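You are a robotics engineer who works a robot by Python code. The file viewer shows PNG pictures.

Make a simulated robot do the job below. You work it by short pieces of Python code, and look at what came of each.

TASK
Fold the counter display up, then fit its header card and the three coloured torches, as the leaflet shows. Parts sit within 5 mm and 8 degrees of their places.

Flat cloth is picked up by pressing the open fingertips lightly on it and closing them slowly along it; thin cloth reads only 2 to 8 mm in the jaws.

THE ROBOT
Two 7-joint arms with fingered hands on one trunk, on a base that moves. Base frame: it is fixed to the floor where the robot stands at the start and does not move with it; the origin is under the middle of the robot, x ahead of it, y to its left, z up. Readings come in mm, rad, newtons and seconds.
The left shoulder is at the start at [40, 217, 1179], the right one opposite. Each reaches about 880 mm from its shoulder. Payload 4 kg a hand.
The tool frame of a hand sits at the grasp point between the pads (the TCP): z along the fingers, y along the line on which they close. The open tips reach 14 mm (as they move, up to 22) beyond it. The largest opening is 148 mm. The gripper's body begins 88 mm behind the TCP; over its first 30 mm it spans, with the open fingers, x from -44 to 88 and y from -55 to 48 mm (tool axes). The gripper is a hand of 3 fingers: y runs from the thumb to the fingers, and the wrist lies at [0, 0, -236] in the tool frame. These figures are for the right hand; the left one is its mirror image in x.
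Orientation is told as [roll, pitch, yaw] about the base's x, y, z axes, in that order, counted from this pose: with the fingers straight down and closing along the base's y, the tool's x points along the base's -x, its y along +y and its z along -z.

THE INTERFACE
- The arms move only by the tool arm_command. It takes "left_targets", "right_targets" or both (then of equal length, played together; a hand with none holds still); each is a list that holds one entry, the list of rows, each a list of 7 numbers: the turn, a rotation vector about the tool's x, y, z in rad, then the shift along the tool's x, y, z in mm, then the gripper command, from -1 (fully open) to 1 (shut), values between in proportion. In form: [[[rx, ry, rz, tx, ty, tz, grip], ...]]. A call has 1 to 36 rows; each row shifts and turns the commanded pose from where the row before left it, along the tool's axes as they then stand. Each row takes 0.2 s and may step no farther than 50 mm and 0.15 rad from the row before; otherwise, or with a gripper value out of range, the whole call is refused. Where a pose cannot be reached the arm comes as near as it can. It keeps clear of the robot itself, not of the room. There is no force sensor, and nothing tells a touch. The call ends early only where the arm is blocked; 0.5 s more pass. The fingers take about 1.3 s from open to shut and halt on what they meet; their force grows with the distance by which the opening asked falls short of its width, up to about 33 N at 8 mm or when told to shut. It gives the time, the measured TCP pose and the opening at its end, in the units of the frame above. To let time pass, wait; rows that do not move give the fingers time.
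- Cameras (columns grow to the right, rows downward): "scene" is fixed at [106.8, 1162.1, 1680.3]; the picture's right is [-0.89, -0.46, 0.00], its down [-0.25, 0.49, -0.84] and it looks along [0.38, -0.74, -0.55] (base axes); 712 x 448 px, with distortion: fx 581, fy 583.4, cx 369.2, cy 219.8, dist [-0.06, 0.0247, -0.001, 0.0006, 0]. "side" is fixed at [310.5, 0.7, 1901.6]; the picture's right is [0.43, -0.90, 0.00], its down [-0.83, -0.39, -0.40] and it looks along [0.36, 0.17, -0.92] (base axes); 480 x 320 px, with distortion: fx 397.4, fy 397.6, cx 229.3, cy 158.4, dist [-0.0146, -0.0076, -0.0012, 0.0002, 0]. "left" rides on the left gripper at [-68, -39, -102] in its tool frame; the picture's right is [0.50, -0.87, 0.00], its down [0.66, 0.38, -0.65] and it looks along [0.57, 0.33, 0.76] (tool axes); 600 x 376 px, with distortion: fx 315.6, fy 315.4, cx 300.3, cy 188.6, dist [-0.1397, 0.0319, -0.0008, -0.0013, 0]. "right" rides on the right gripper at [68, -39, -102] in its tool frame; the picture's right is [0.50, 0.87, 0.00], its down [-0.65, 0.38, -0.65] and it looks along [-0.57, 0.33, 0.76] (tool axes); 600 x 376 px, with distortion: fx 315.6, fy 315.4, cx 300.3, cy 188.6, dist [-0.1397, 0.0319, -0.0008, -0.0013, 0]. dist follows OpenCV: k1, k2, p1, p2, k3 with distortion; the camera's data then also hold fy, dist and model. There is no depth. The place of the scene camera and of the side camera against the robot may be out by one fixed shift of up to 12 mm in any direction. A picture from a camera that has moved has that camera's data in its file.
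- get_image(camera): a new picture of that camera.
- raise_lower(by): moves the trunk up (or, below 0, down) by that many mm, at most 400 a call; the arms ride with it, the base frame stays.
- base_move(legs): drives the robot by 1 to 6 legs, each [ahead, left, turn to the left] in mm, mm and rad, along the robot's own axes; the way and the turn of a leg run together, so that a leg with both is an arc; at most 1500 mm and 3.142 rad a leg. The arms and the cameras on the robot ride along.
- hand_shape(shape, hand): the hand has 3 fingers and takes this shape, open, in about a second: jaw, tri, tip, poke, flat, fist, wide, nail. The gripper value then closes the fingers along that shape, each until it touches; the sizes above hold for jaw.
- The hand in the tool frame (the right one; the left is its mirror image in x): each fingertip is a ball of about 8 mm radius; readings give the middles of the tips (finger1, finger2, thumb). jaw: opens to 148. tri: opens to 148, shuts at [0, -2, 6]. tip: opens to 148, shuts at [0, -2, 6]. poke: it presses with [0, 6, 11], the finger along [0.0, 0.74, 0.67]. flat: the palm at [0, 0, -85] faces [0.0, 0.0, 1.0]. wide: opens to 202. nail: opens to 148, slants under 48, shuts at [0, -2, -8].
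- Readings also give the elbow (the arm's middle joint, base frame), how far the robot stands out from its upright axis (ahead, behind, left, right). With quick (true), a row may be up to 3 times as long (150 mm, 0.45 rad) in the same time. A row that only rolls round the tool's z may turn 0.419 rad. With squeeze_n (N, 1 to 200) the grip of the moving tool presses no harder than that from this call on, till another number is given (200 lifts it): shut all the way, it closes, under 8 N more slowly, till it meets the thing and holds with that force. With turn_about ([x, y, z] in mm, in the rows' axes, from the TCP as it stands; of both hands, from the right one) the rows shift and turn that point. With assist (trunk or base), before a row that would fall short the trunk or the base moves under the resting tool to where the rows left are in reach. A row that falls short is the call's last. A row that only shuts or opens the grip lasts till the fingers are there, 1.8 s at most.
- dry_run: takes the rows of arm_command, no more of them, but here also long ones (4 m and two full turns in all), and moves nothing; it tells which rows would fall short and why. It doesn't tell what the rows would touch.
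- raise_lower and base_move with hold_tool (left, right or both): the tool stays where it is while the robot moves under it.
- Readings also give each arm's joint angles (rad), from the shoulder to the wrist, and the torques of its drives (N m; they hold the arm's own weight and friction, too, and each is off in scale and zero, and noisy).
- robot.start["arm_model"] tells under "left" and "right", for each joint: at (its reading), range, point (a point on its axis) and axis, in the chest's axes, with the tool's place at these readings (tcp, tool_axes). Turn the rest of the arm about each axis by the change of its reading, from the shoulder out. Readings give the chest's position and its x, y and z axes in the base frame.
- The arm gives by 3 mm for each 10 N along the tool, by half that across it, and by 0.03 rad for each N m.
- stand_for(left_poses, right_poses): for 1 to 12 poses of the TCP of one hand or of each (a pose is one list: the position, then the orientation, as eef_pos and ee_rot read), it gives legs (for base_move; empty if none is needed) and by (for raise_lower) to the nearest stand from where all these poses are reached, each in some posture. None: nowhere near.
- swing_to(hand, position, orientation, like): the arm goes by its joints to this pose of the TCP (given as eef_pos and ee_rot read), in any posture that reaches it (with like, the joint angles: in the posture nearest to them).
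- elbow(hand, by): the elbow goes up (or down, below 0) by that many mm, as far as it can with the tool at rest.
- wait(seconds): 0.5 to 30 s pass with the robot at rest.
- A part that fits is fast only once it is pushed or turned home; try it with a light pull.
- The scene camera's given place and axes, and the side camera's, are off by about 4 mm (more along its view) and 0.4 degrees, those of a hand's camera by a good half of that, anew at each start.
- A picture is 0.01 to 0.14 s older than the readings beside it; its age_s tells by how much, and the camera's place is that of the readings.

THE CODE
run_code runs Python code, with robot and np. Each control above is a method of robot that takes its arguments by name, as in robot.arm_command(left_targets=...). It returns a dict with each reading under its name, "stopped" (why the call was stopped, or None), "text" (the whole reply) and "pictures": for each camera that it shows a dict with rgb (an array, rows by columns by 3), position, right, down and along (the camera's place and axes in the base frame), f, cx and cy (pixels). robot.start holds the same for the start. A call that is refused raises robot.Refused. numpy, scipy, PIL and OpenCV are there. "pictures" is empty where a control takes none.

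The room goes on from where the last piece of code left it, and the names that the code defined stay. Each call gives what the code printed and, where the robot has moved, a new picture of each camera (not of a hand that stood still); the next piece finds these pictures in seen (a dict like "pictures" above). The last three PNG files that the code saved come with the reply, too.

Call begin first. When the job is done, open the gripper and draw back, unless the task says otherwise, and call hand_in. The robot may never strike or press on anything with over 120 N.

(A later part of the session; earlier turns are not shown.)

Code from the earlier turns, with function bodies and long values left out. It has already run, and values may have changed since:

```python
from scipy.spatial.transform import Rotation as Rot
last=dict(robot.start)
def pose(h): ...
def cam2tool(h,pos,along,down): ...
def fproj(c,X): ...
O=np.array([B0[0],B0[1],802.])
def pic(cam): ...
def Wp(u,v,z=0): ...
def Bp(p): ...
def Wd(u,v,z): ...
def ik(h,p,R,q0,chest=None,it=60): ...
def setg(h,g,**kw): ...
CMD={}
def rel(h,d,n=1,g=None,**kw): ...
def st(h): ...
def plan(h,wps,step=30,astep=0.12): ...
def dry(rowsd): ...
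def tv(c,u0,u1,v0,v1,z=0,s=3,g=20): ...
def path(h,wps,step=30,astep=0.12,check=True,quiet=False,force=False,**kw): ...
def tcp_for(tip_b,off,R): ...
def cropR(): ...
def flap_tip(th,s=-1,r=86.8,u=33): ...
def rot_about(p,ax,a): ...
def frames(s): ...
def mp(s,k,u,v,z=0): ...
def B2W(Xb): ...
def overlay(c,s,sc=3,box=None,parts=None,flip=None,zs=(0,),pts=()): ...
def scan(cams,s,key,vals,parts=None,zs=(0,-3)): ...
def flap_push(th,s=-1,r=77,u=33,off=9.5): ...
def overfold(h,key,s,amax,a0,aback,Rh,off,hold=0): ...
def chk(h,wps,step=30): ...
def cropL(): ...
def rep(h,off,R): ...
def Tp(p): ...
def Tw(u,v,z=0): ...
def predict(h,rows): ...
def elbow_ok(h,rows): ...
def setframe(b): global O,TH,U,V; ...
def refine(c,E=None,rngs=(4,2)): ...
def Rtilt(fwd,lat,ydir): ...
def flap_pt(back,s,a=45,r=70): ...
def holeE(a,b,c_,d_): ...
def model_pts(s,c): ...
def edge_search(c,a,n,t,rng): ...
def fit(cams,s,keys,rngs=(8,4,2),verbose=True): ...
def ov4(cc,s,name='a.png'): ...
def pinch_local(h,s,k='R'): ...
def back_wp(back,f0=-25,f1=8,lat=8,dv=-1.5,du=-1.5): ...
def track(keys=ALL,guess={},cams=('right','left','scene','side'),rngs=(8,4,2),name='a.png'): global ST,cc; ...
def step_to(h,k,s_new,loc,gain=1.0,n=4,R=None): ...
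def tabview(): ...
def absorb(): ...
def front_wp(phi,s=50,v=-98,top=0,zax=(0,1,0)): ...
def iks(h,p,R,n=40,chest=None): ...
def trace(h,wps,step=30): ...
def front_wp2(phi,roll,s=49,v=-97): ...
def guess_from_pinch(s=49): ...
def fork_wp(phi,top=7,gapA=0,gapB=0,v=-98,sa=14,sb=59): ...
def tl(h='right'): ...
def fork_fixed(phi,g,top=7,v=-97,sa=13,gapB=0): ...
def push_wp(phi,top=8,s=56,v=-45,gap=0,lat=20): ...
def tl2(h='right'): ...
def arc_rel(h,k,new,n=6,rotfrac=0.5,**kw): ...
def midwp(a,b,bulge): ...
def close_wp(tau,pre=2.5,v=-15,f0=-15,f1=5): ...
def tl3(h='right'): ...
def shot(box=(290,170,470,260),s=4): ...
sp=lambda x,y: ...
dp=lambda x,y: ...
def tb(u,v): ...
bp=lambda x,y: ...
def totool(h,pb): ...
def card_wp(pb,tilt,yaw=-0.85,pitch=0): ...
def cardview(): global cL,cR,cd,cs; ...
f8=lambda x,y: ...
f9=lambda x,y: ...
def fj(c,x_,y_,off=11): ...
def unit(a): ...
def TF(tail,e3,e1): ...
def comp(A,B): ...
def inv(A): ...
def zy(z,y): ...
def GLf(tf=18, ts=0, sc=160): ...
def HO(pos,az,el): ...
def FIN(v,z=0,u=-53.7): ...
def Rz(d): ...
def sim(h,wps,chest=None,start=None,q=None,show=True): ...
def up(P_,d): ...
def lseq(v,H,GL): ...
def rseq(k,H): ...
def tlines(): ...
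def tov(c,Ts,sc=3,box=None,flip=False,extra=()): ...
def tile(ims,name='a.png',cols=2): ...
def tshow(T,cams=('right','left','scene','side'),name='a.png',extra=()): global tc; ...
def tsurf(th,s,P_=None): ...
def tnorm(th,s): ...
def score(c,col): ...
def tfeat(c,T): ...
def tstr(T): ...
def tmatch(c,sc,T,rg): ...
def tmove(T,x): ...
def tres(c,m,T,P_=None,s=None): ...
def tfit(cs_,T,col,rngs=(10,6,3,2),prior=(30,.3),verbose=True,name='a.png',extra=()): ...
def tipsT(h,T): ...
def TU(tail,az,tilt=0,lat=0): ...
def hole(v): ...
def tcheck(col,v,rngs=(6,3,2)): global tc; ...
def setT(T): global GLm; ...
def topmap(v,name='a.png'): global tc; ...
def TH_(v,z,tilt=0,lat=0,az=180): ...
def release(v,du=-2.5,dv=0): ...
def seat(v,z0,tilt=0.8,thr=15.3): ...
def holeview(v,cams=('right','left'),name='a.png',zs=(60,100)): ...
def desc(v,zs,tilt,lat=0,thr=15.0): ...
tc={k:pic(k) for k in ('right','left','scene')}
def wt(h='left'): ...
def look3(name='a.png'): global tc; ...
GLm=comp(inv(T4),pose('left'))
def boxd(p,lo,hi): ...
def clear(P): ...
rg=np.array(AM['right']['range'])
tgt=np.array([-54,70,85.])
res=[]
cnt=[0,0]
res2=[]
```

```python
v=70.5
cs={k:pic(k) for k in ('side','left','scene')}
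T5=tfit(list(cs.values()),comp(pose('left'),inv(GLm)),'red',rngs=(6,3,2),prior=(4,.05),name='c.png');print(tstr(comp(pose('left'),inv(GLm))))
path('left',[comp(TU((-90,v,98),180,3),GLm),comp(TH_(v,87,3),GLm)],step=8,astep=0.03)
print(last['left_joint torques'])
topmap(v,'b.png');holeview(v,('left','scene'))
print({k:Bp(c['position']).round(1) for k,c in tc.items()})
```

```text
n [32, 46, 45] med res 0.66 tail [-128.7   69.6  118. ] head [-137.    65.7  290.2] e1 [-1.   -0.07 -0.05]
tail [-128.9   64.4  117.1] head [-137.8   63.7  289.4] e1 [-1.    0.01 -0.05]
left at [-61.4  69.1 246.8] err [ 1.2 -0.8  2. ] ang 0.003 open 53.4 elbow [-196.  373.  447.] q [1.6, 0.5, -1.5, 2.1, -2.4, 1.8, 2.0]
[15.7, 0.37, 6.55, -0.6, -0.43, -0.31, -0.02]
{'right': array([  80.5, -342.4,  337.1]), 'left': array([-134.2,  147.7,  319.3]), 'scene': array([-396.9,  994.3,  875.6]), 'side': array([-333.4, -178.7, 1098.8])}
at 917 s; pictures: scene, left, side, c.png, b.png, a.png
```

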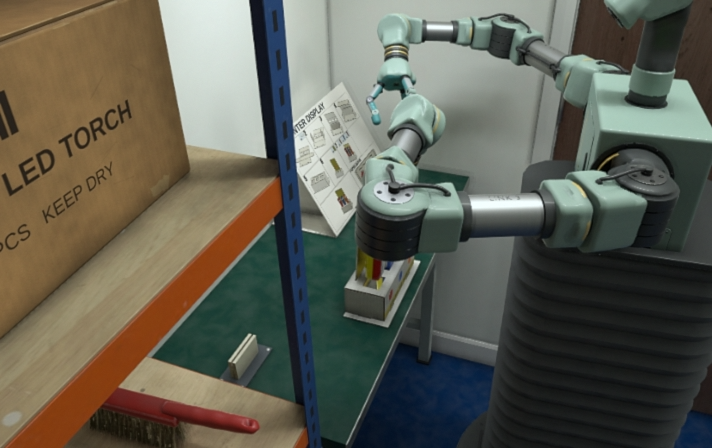

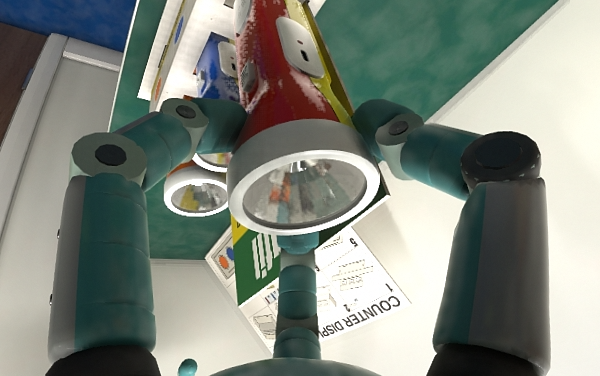

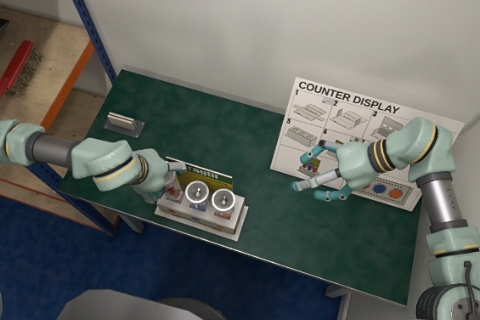

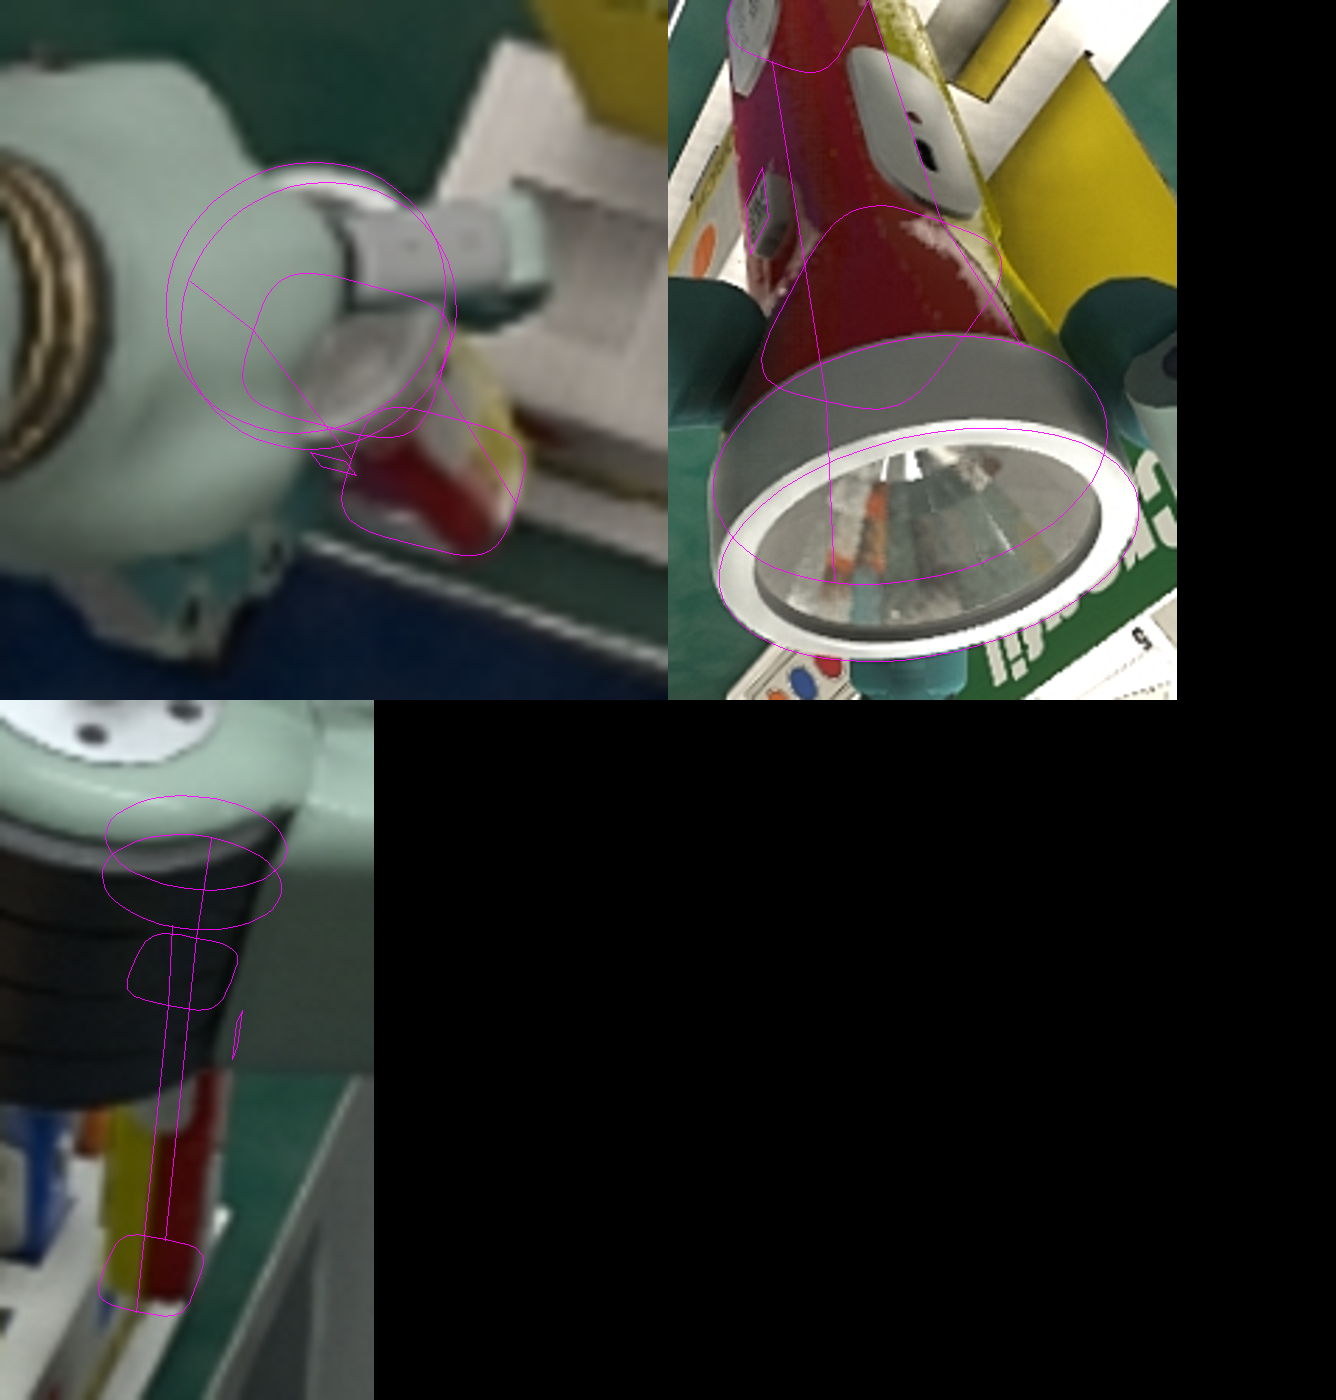

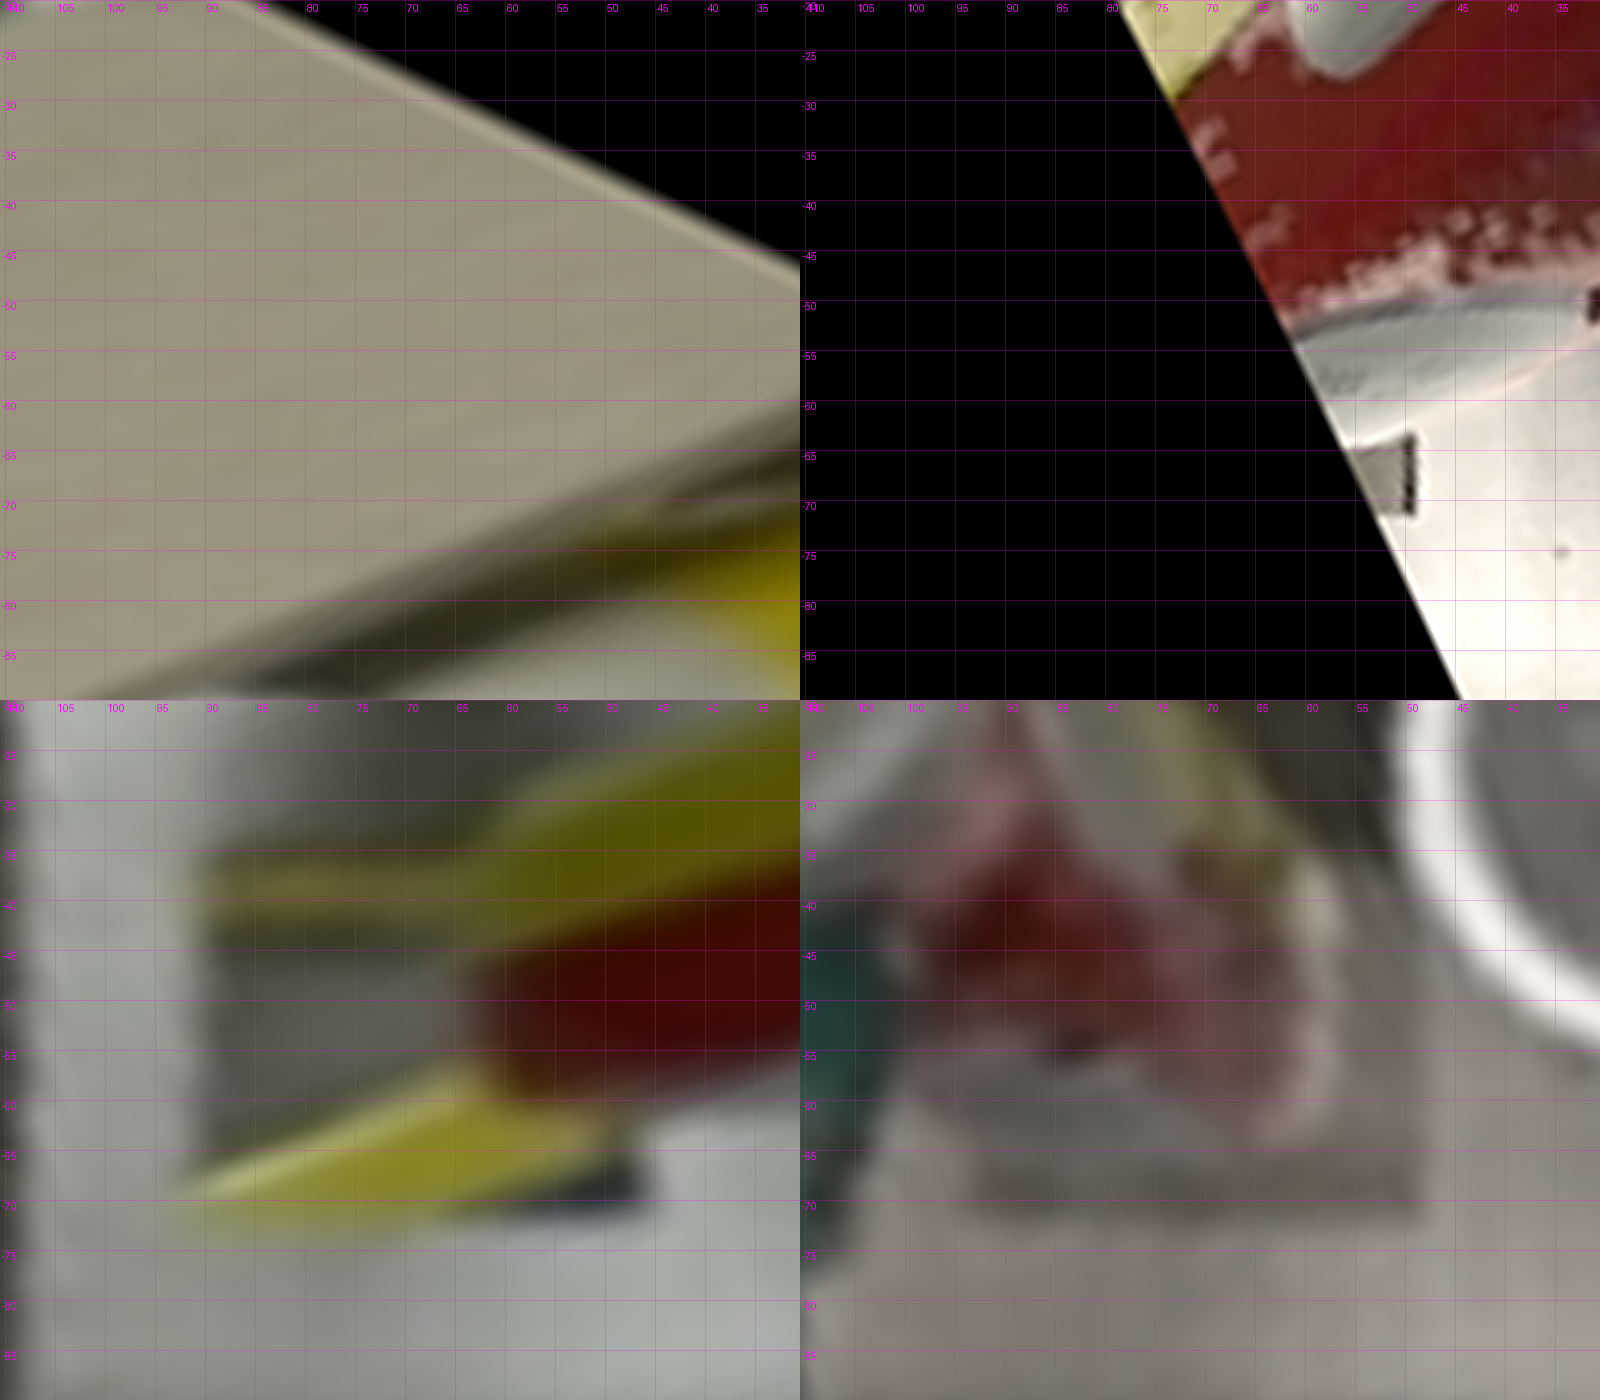

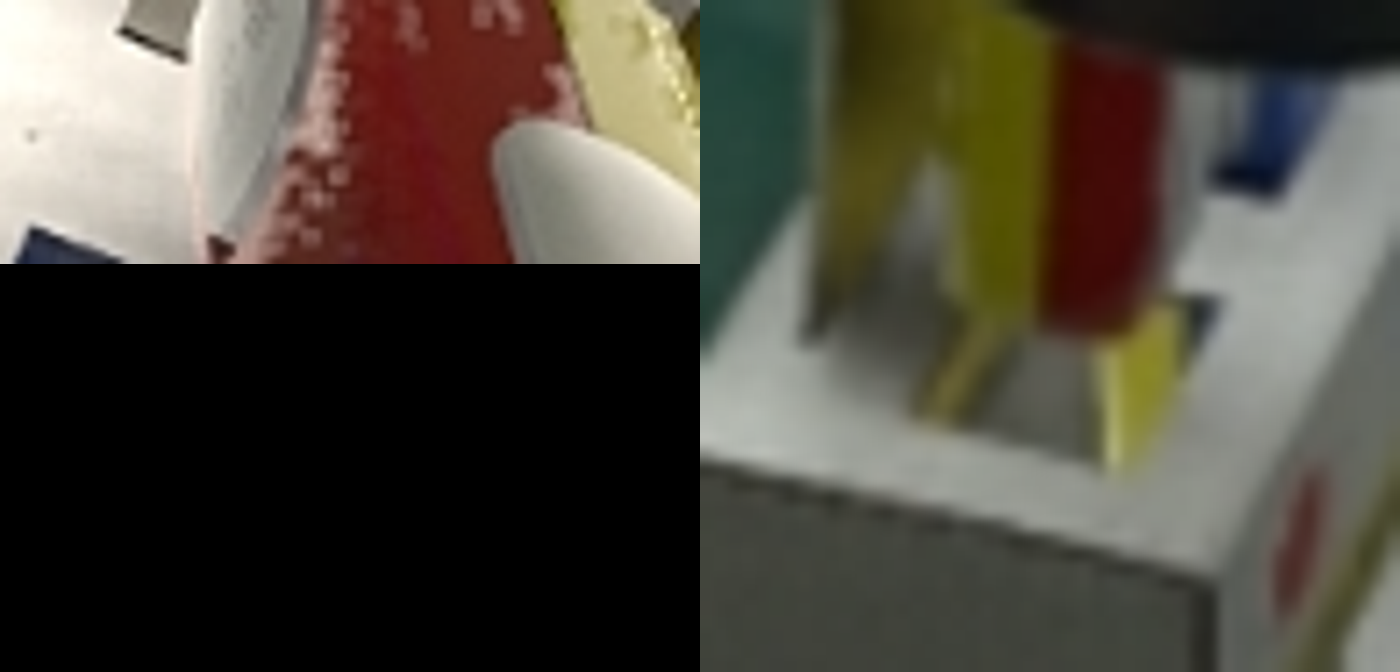

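```python
setT(TU((-56.2,72.0,90.5),180,3,0))
path('left',[comp(TH_(v,75,2.5),GLm)],step=3,astep=0.02)
print(last['left_joint torques'])
def topmap2(v,name='b.png',n=3):
    global tc
    tc={}
    for k in ('left','scene','side'):
        L=[pic(k) for _ in range(1 if k=='left' else n)];c=L[-1];c['rgb']=np.mean([a['rgb'] for a in L],0).round().astype(np.uint8);tc[k]=c
    ims=[]
    for k,c in tc.items():
        c2=dict(c)
        if k!='left':
            uv=fproj(c,Wp(-54,v,69))
            uv=np.array(uv).reshape(-1).astype(int);a=c['rgb'][uv[1]-14:uv[1]+14,uv[0]-14:uv[0]+14];lo,hi=np.percentile(a,1),np.percentile(a,99)
            c2['rgb']=(np.clip((c['rgb']-lo*.6)/(hi-lo*.6),0,1)**0.75*255).astype(np.uint8)
        ims.append(tv(c2,-20,-90,v+40,v-40,z=69.3,s=8,g=5))
    tile(ims,name,cols=3)
topmap2(v);holeview(v,('left','scene'))
```

```text
left at [-59.9  69.5 231.1] err [-0.8  1.1  1.8] ang 0.004 open 53.4 elbow [-194.  375.  438.] q [1.6, 0.5, -1.5, 2.1, -2.4, 1.8, 2.0]
[16.03, -0.66, 7.03, -0.04, -0.33, -0.35, 0.05]
at 918 s; pictures: scene, left, side, b.png, a.png
```

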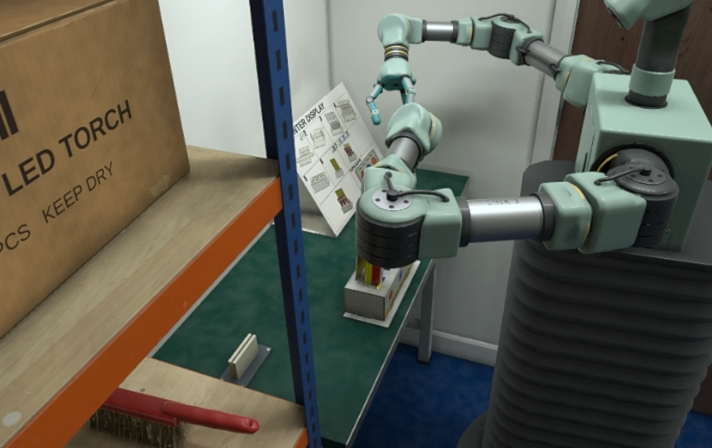

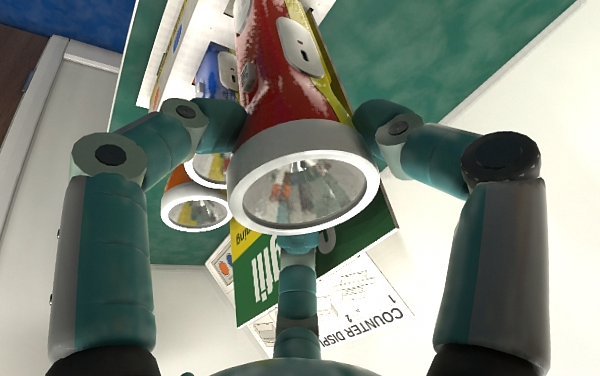

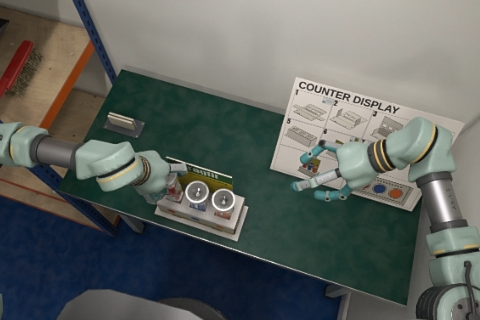

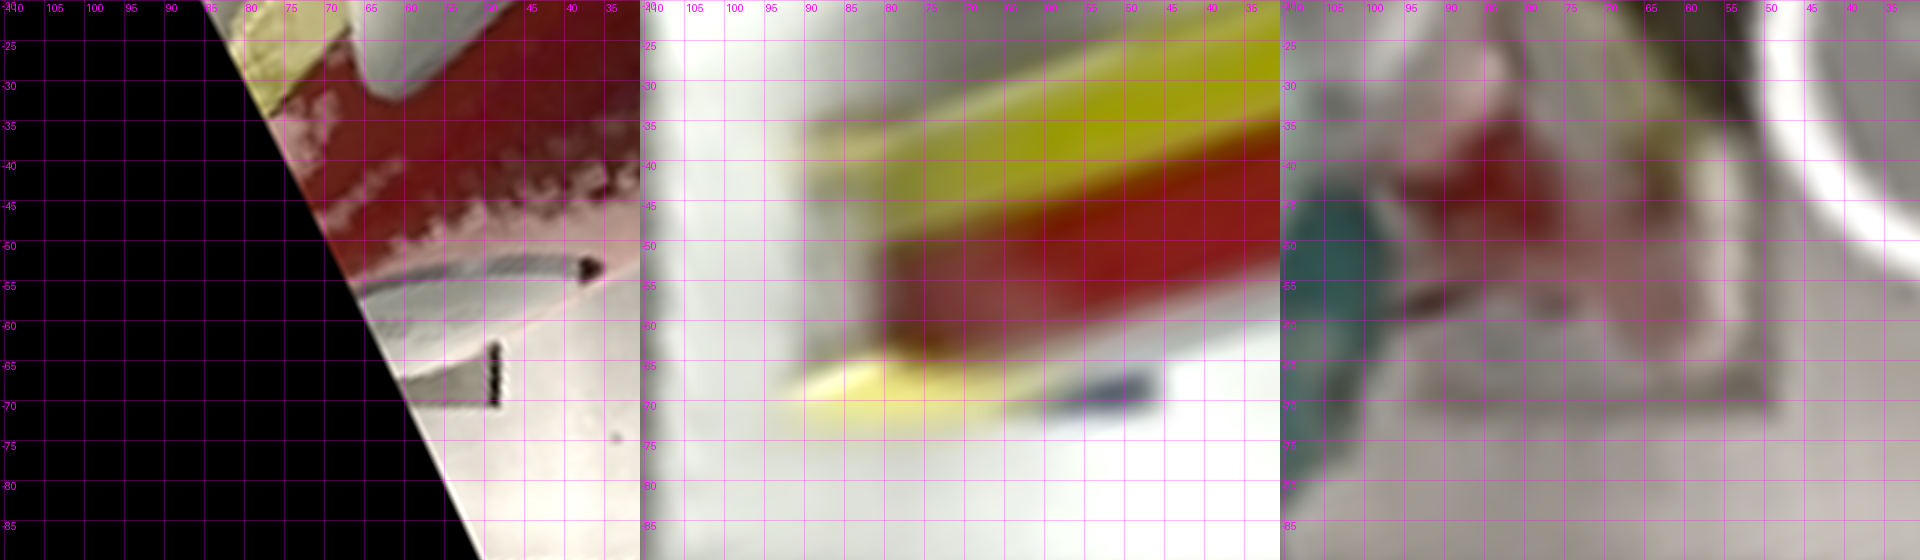

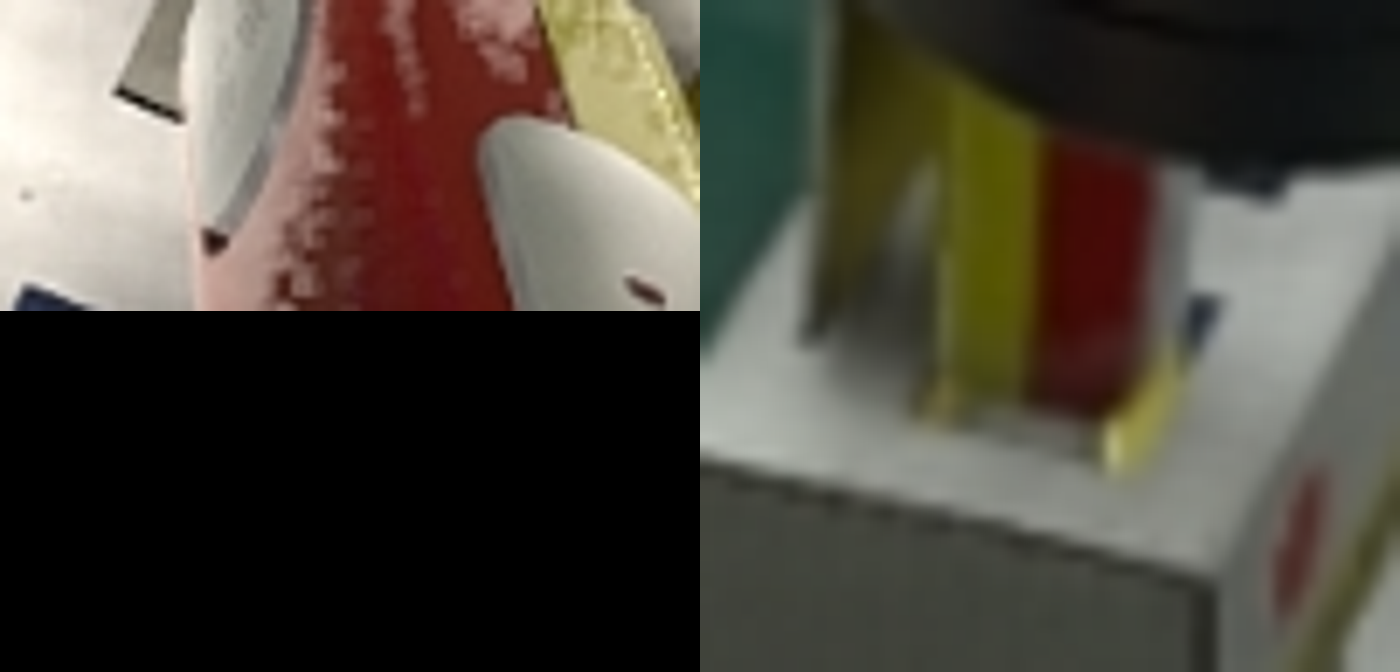

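```python
setT(TU((-53.0,70.6,75.0),180,2.5,0))
def desc2(v,zs,tilt,lat=0,thr=14.3):
    for z_ in zs:
        tl=tilt(z_) if callable(tilt) else tilt
        path('left',[comp(TH_(v,z_,tl,lat),GLm)],step=3,astep=0.02,quiet=True,check=False);tq=last['left_joint torques'];e=Bp(pose('left')[0]-CMD['left'][0]+O)
        print(z_,Bp(pose('left')[0]).round(1),e.round(1),tq)
        if tq[0]<thr or tq[2]<5.0 or e[2]>4: print('contact');return z_
desc2(v,[73,71,69,67,65,63,61],2.5)
topmap2(v,n=1);holeview(v,('left','scene'))
```

```text
73 [-61.1  68.2 229.3] [-0.9 -0.   2. ] [16.11, -0.64, 6.9, 0.1, -0.39, -0.22, 0.12]
71 [-60.4  68.4 227.5] [-0.3  0.1  2.2] [15.79, 0.42, 6.61, 0.41, -0.44, -0.42, 0.02]
69 [-60.3  68.1 224.4] [-0.3 -0.1  1.1] [15.62, -0.89, 6.25, 0.07, -0.42, -0.36, 0.0]
67 [-60.6  66.9 222.1] [-0.8 -1.4  0.8] [15.88, -0.19, 6.66, -0.16, -0.39, -0.37, 0.03]
65 [-61.   66.8 221.4] [-1.3 -1.5  2.1] [15.82, -0.83, 7.03, 0.02, -0.45, -0.34, 0.04]
63 [-60.3  68.7 217.6] [-0.6  0.4  0.3] [16.31, -0.15, 6.87, 0.31, -0.39, -0.25, 0.09]
61 [-60.7  67.8 216.3] [-1.1 -0.5  1. ] [15.84, -0.26, 6.57, 0.55, -0.41, -0.19, 0.05]
at 922 s; pictures: scene, left, side, b.png, a.png
```

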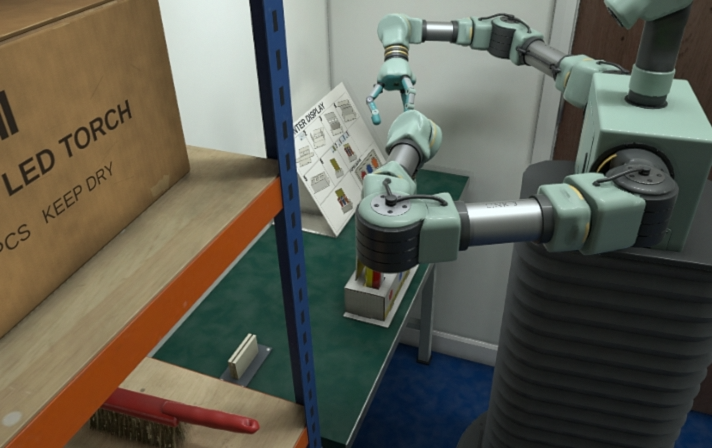

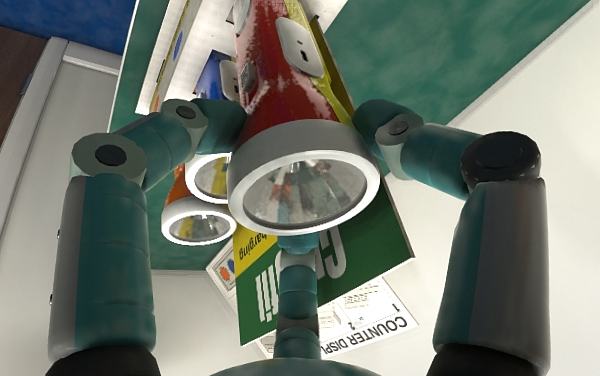

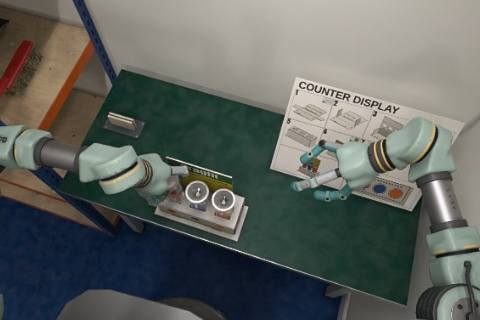

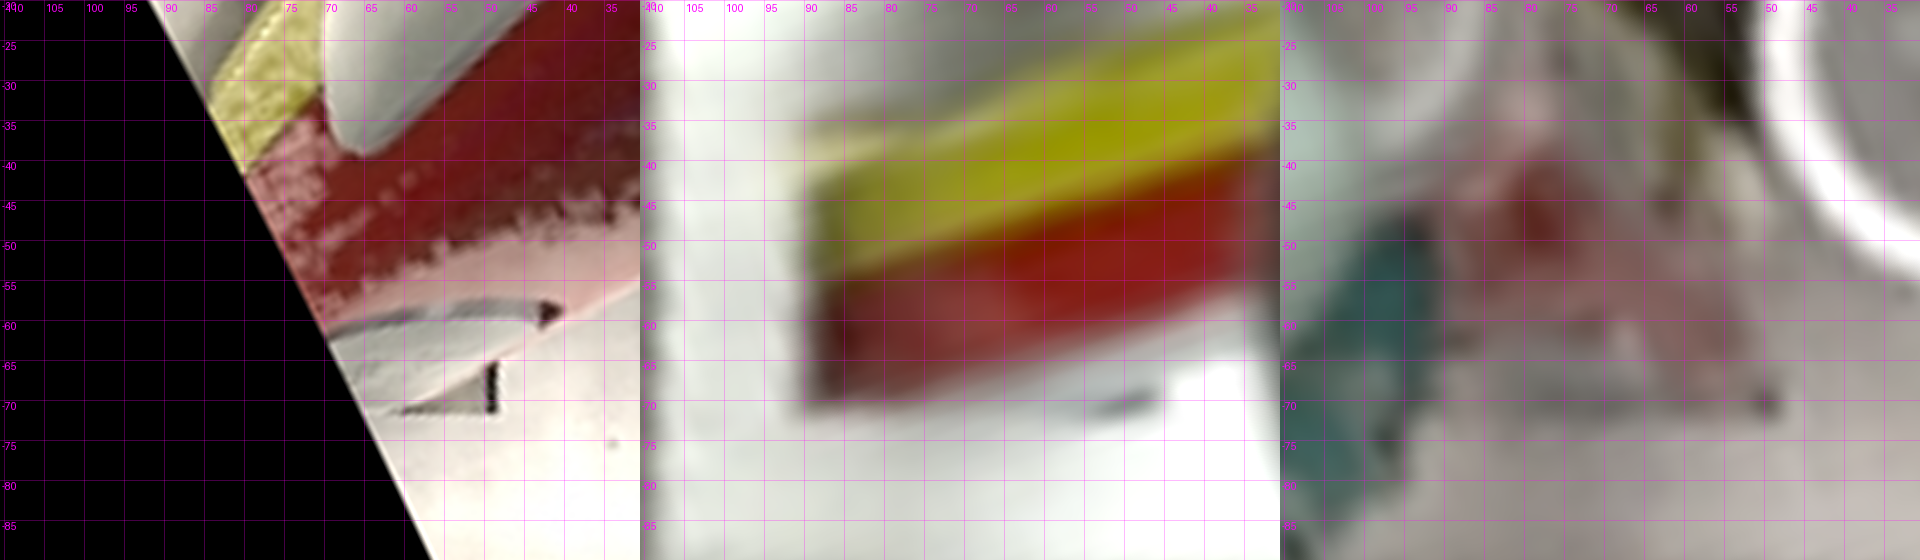

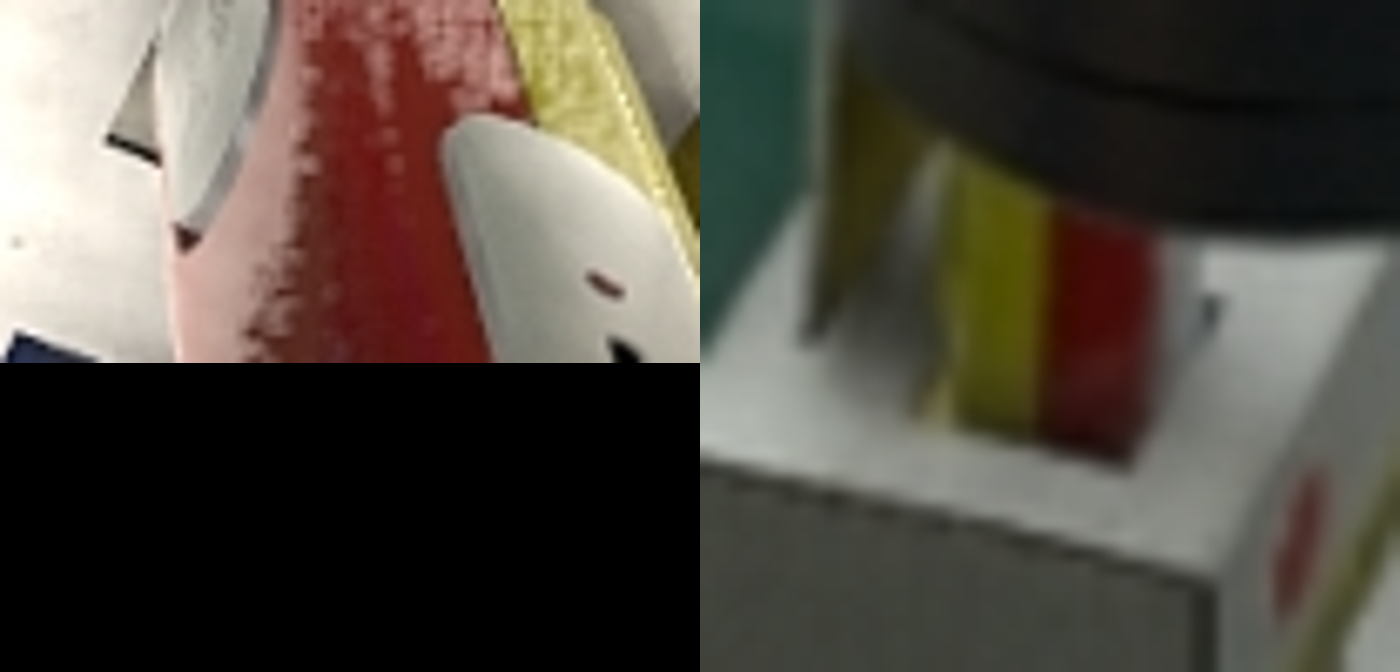

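```python
setT(up(TH_(v,61.0,3.0,-0.9),(-0.3,-0.3,0)))
for z_ in np.arange(58.5,24,-2.5):
    f=(z_-24)/37
    if desc2(v,[z_],1.6+1.4*f,0.2-1.1*f) is not None: break
topmap2(v,n=1);print(wt())
```

```text
58.5 [-60.2  68.5 214.6] [-1.3 -0.3  1.8] [15.5, 0.56, 6.86, 0.27, -0.4, -0.39, 0.04]
56.0 [-59.8  69.7 211.7] [-1.2  0.7  1.4] [15.67, -0.17, 6.6, -0.16, -0.43, -0.34, 0.05]
53.5 [-59.5  68.7 211.2] [-1.3 -0.6  3.3] [15.79, 0.72, 7.01, 0.49, -0.34, -0.34, 0.02]
51.0 [-59.8  68.9 206.3] [-1.9 -0.6  0.9] [15.93, 0.25, 6.76, 0.43, -0.11, -0.22, -0.04]
48.5 [-59.   70.1 204.1] [-1.5  0.5  1.2] [16.46, -0.01, 6.61, -0.04, -0.3, -0.21, 0.09]
46.0 [-59.6  68.8 203.6] [-2.4 -1.1  3.2] [15.78, -0.34, 6.42, 0.32, -0.36, -0.36, 0.05]
43.5 [-59.   69.  199.6] [-2.1 -1.   1.7] [15.74, 0.82, 6.91, 1.04, -0.33, -0.27, 0.02]
41.0 [-58.2  70.3 197.5] [-1.6  0.1  2.1] [15.77, 0.16, 6.84, 0.73, -0.39, -0.24, 0.05]
38.5 [-58.1  69.5 195.2] [-1.8 -0.9  2.3] [15.87, -0.08, 6.78, 0.18, -0.23, -0.3, -0.02]
36.0 [-55.9  69.6 193.2] [ 0.1 -0.9  2.8] [15.38, 0.02, 6.59, 0.14, -0.33, -0.29, -0.01]
33.5 [-55.2  70.1 189.8] [ 0.5 -0.6  1.9] [15.78, 0.8, 6.44, 0.11, -0.36, -0.3, -0.04]
31.0 [-56.   69.9 188.8] [-0.5 -1.   3.4] [15.81, 1.08, 6.49, 0.65, -0.41, -0.23, 0.07]
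28.5 [-55.1  69.2 185.2] [ 0.  -1.9  2.3] [16.26, 0.06, 6.49, 0.35, -0.41, -0.18, 0.09]
26.0 [-57.2  69.9 182.3] [-2.3 -1.3  1.9] [15.97, 1.01, 6.82, 0.84, -0.36, -0.36, 0.04]
[[-84.9, 67.2, 169.1], [-40.2, 42.8, 186.9], [-40.7, 98.4, 179.8]]
at 930 s; pictures: scene, left, side, b.png
```

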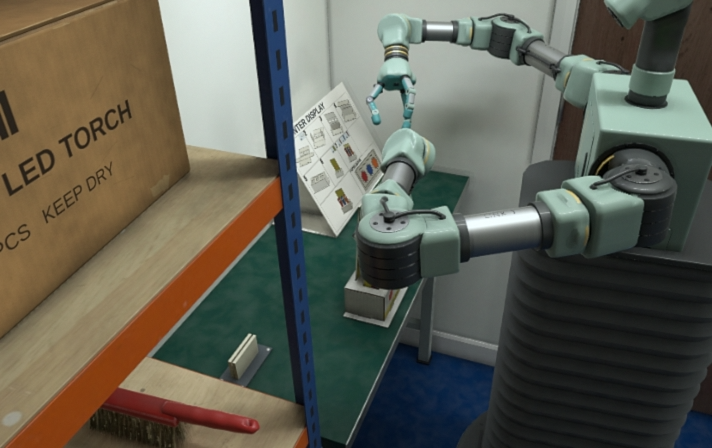

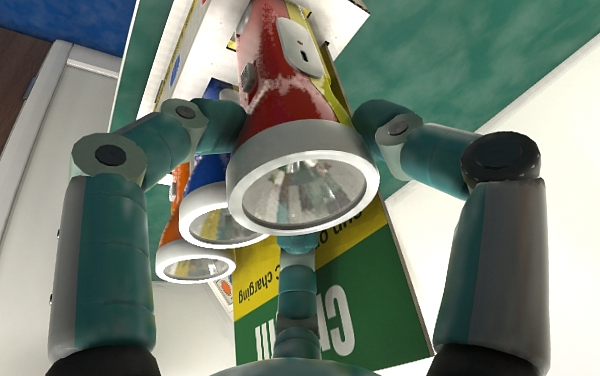

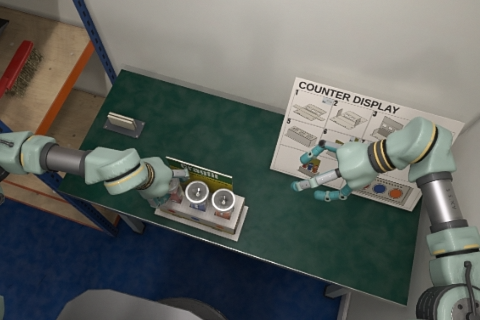

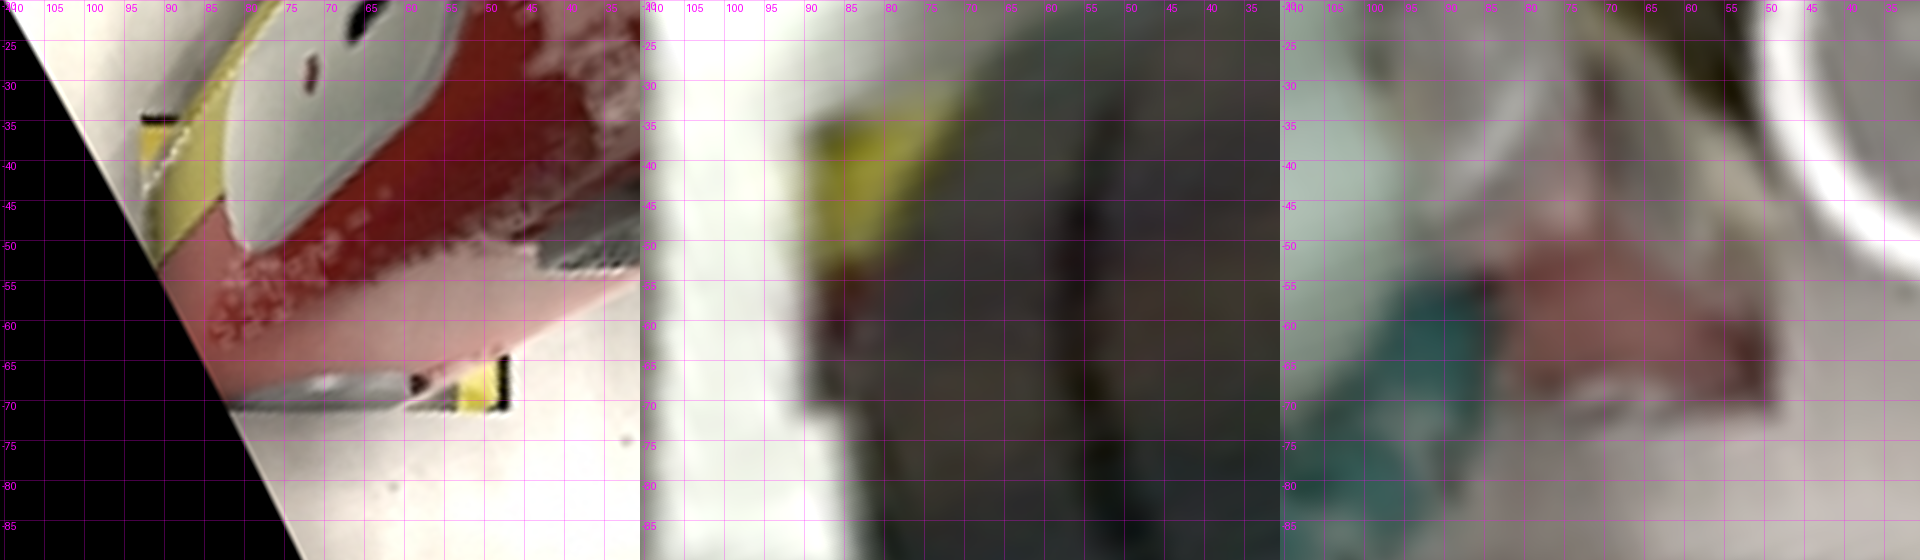

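```python
zc=desc2(v,[23,20,17,14,11,8,6,4,2,0,-2,-4,-6],lambda z:1.2+0.4*max(z,0)/25,0.3,thr=14.8)
print(wt())
def look4(name='a.png'):
    global tc
    tc={k:pic(k) for k in ('left','side','scene')}
    tile([tov(tc['left'],[],2.4,(120,0,480,376)),tov(tc['side'],[],8,(135,145,250,245))],name,cols=2)
look4()
```

```text
23 [-57.   70.8 179.6] [-2.4 -0.7  2.2] [15.88, 0.02, 6.32, 0.27, -0.35, -0.38, 0.02]
20 [-56.4  70.  176.7] [-2.  -1.4  2.3] [15.8, 0.83, 6.89, 0.48, -0.33, -0.23, 0.01]
17 [-54.7  71.6 173.9] [-0.5  0.2  2.5] [15.67, 0.07, 6.79, 0.55, -0.27, -0.36, -0.04]
14 [-52.9  72.  171.2] [1.2 0.6 2.8] [15.8, 1.29, 6.59, 0.59, -0.32, -0.2, 0.05]
11 [-54.9  71.1 168. ] [-1.  -0.3  2.6] [15.56, 0.02, 6.53, 0.74, -0.47, -0.3, -0.05]
8 [-53.6  71.3 165.4] [ 0.2 -0.1  3. ] [16.24, 0.56, 6.99, 0.31, -0.48, -0.36, -0.01]
6 [-54.7  70.7 162.9] [-1.1 -0.7  2.5] [15.94, 0.27, 6.52, 0.87, -0.54, -0.44, 0.03]
4 [-52.8  70.9 160.4] [ 0.8 -0.5  2. ] [16.77, -0.38, 7.29, 0.63, -0.29, -0.25, -0.06]
2 [-53.7  72.1 158.7] [-0.2  0.8  2.3] [16.16, 0.94, 7.44, -0.16, -0.36, -0.25, -0.05]
0 [-52.5  71.3 156.8] [ 0.9 -0.1  2.4] [15.81, 0.33, 6.57, 0.74, -0.52, -0.41, 0.05]
-2 [-53.2  70.8 156.5] [ 0.1 -0.5  4.1] [15.08, 1.21, 5.81, 1.21, -0.32, -0.17, 0.1]
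contact
[[-80.9, 67.2, 143.2], [-36.5, 43.5, 162.0], [-36.7, 99.3, 153.7]]
at 937 s; pictures: scene, left, side, a.png
```

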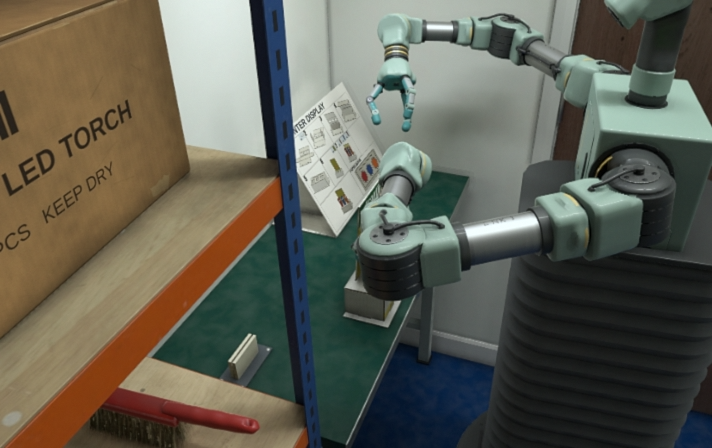

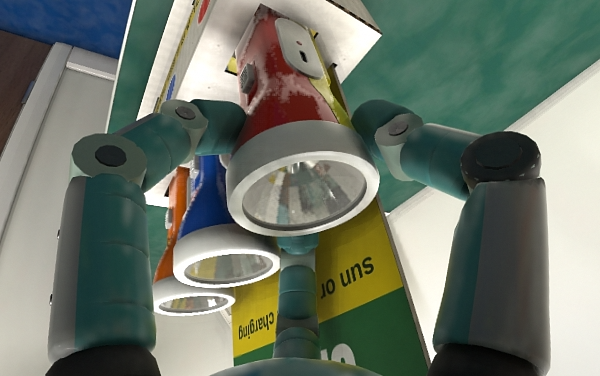

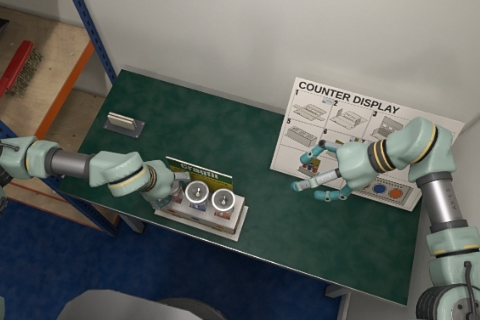

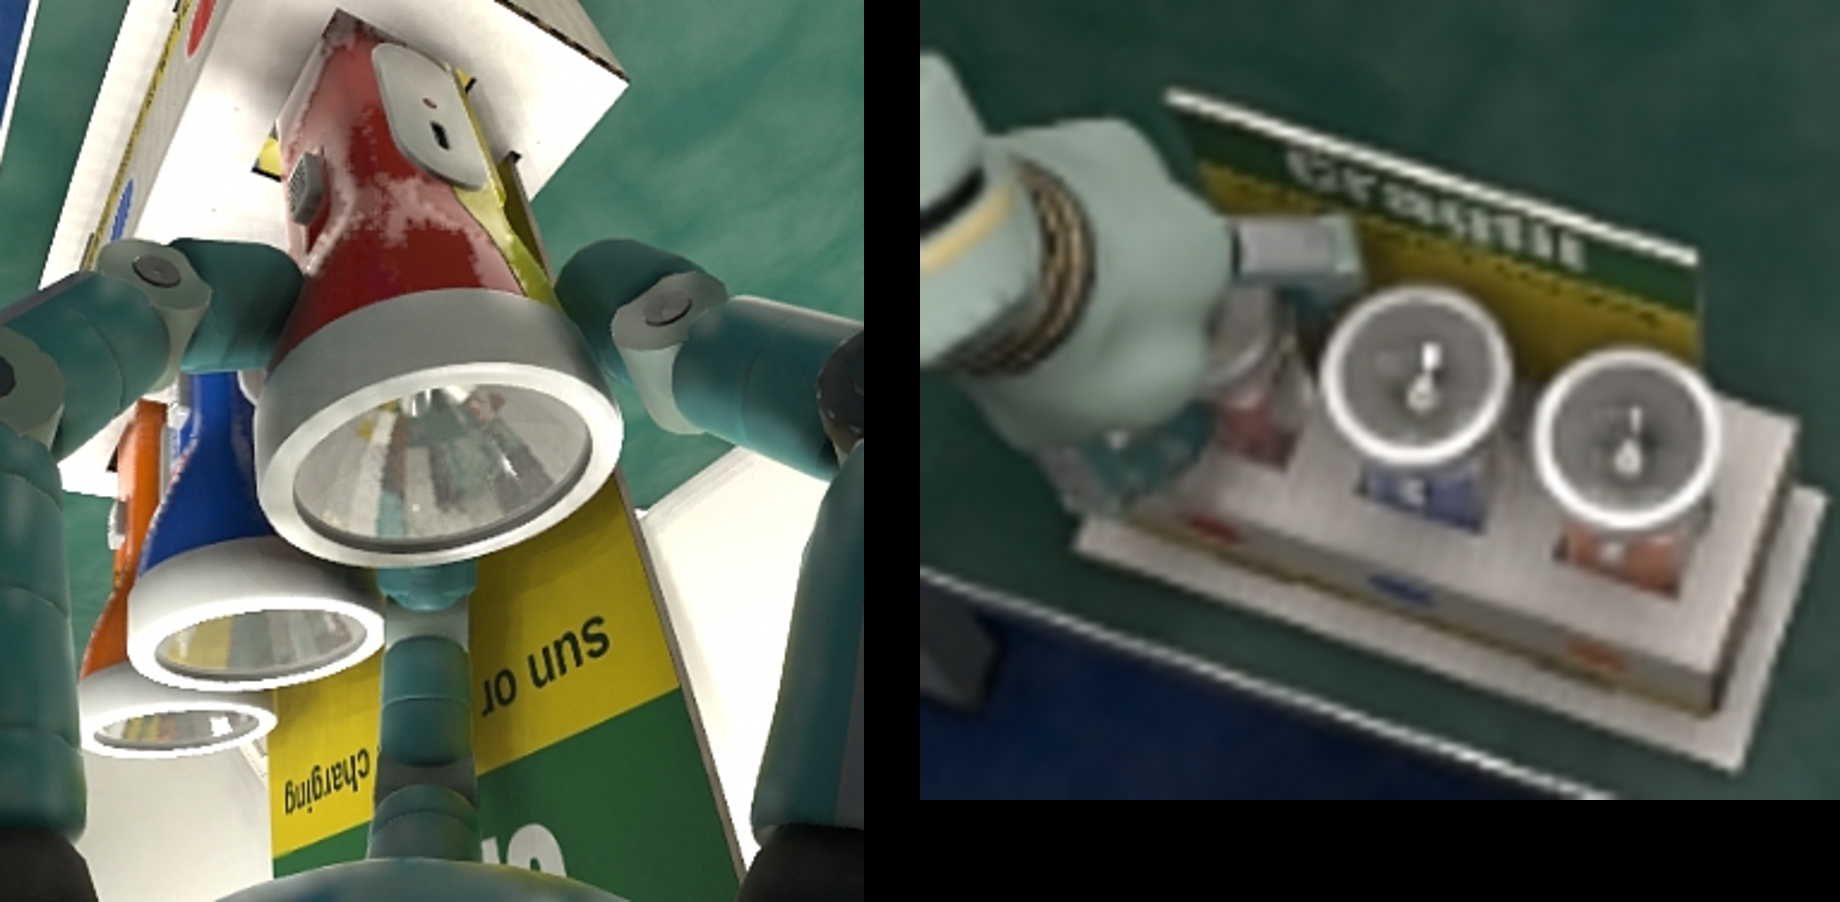

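```python
rel('left',(0,0,1.2));print(wt(),last['left_joint torques'])
setg('left',0.33);print(wt(),last['left_opening'])
setg('left',0.25);print(wt(),last['left_opening'])
rel('left',(-1.7,1.3,1.5),g=0.16);print(wt(),last['left_opening'])
rel('left',(-1.9,1.3,1.5),g=0.05);print(wt(),last['left_opening']);st('left')
look4()
```

```text
[[-81.2, 67.2, 143.2], [-36.8, 43.4, 161.9], [-36.9, 99.2, 153.8]] [16.27, -0.07, 6.18, 1.37, -0.12, -0.08, 0.06]
[[-82.2, 69.0, 142.7], [-37.9, 42.6, 161.4], [-37.2, 98.9, 153.9]] 53.5
[[-84.1, 68.9, 142.4], [-36.1, 40.8, 161.9], [-36.4, 101.0, 154.4]] 56.1
[[-86.5, 68.2, 141.7], [-36.7, 39.8, 162.6], [-35.6, 104.3, 153.2]] 62.0
[[-96.2, 71.1, 140.1], [-34.0, 38.2, 165.3], [-36.0, 111.7, 154.1]] 68.9
left at [-57.5  73.7 159.1] err [-0.6 -0.3  2.5] ang 0.003 open 68.9 elbow [-200.  378.  385.] q [1.4, 0.5, -1.6, 2.1, -2.5, 1.7, 2.0]
at 941 s; pictures: scene, left, side, a.png
```

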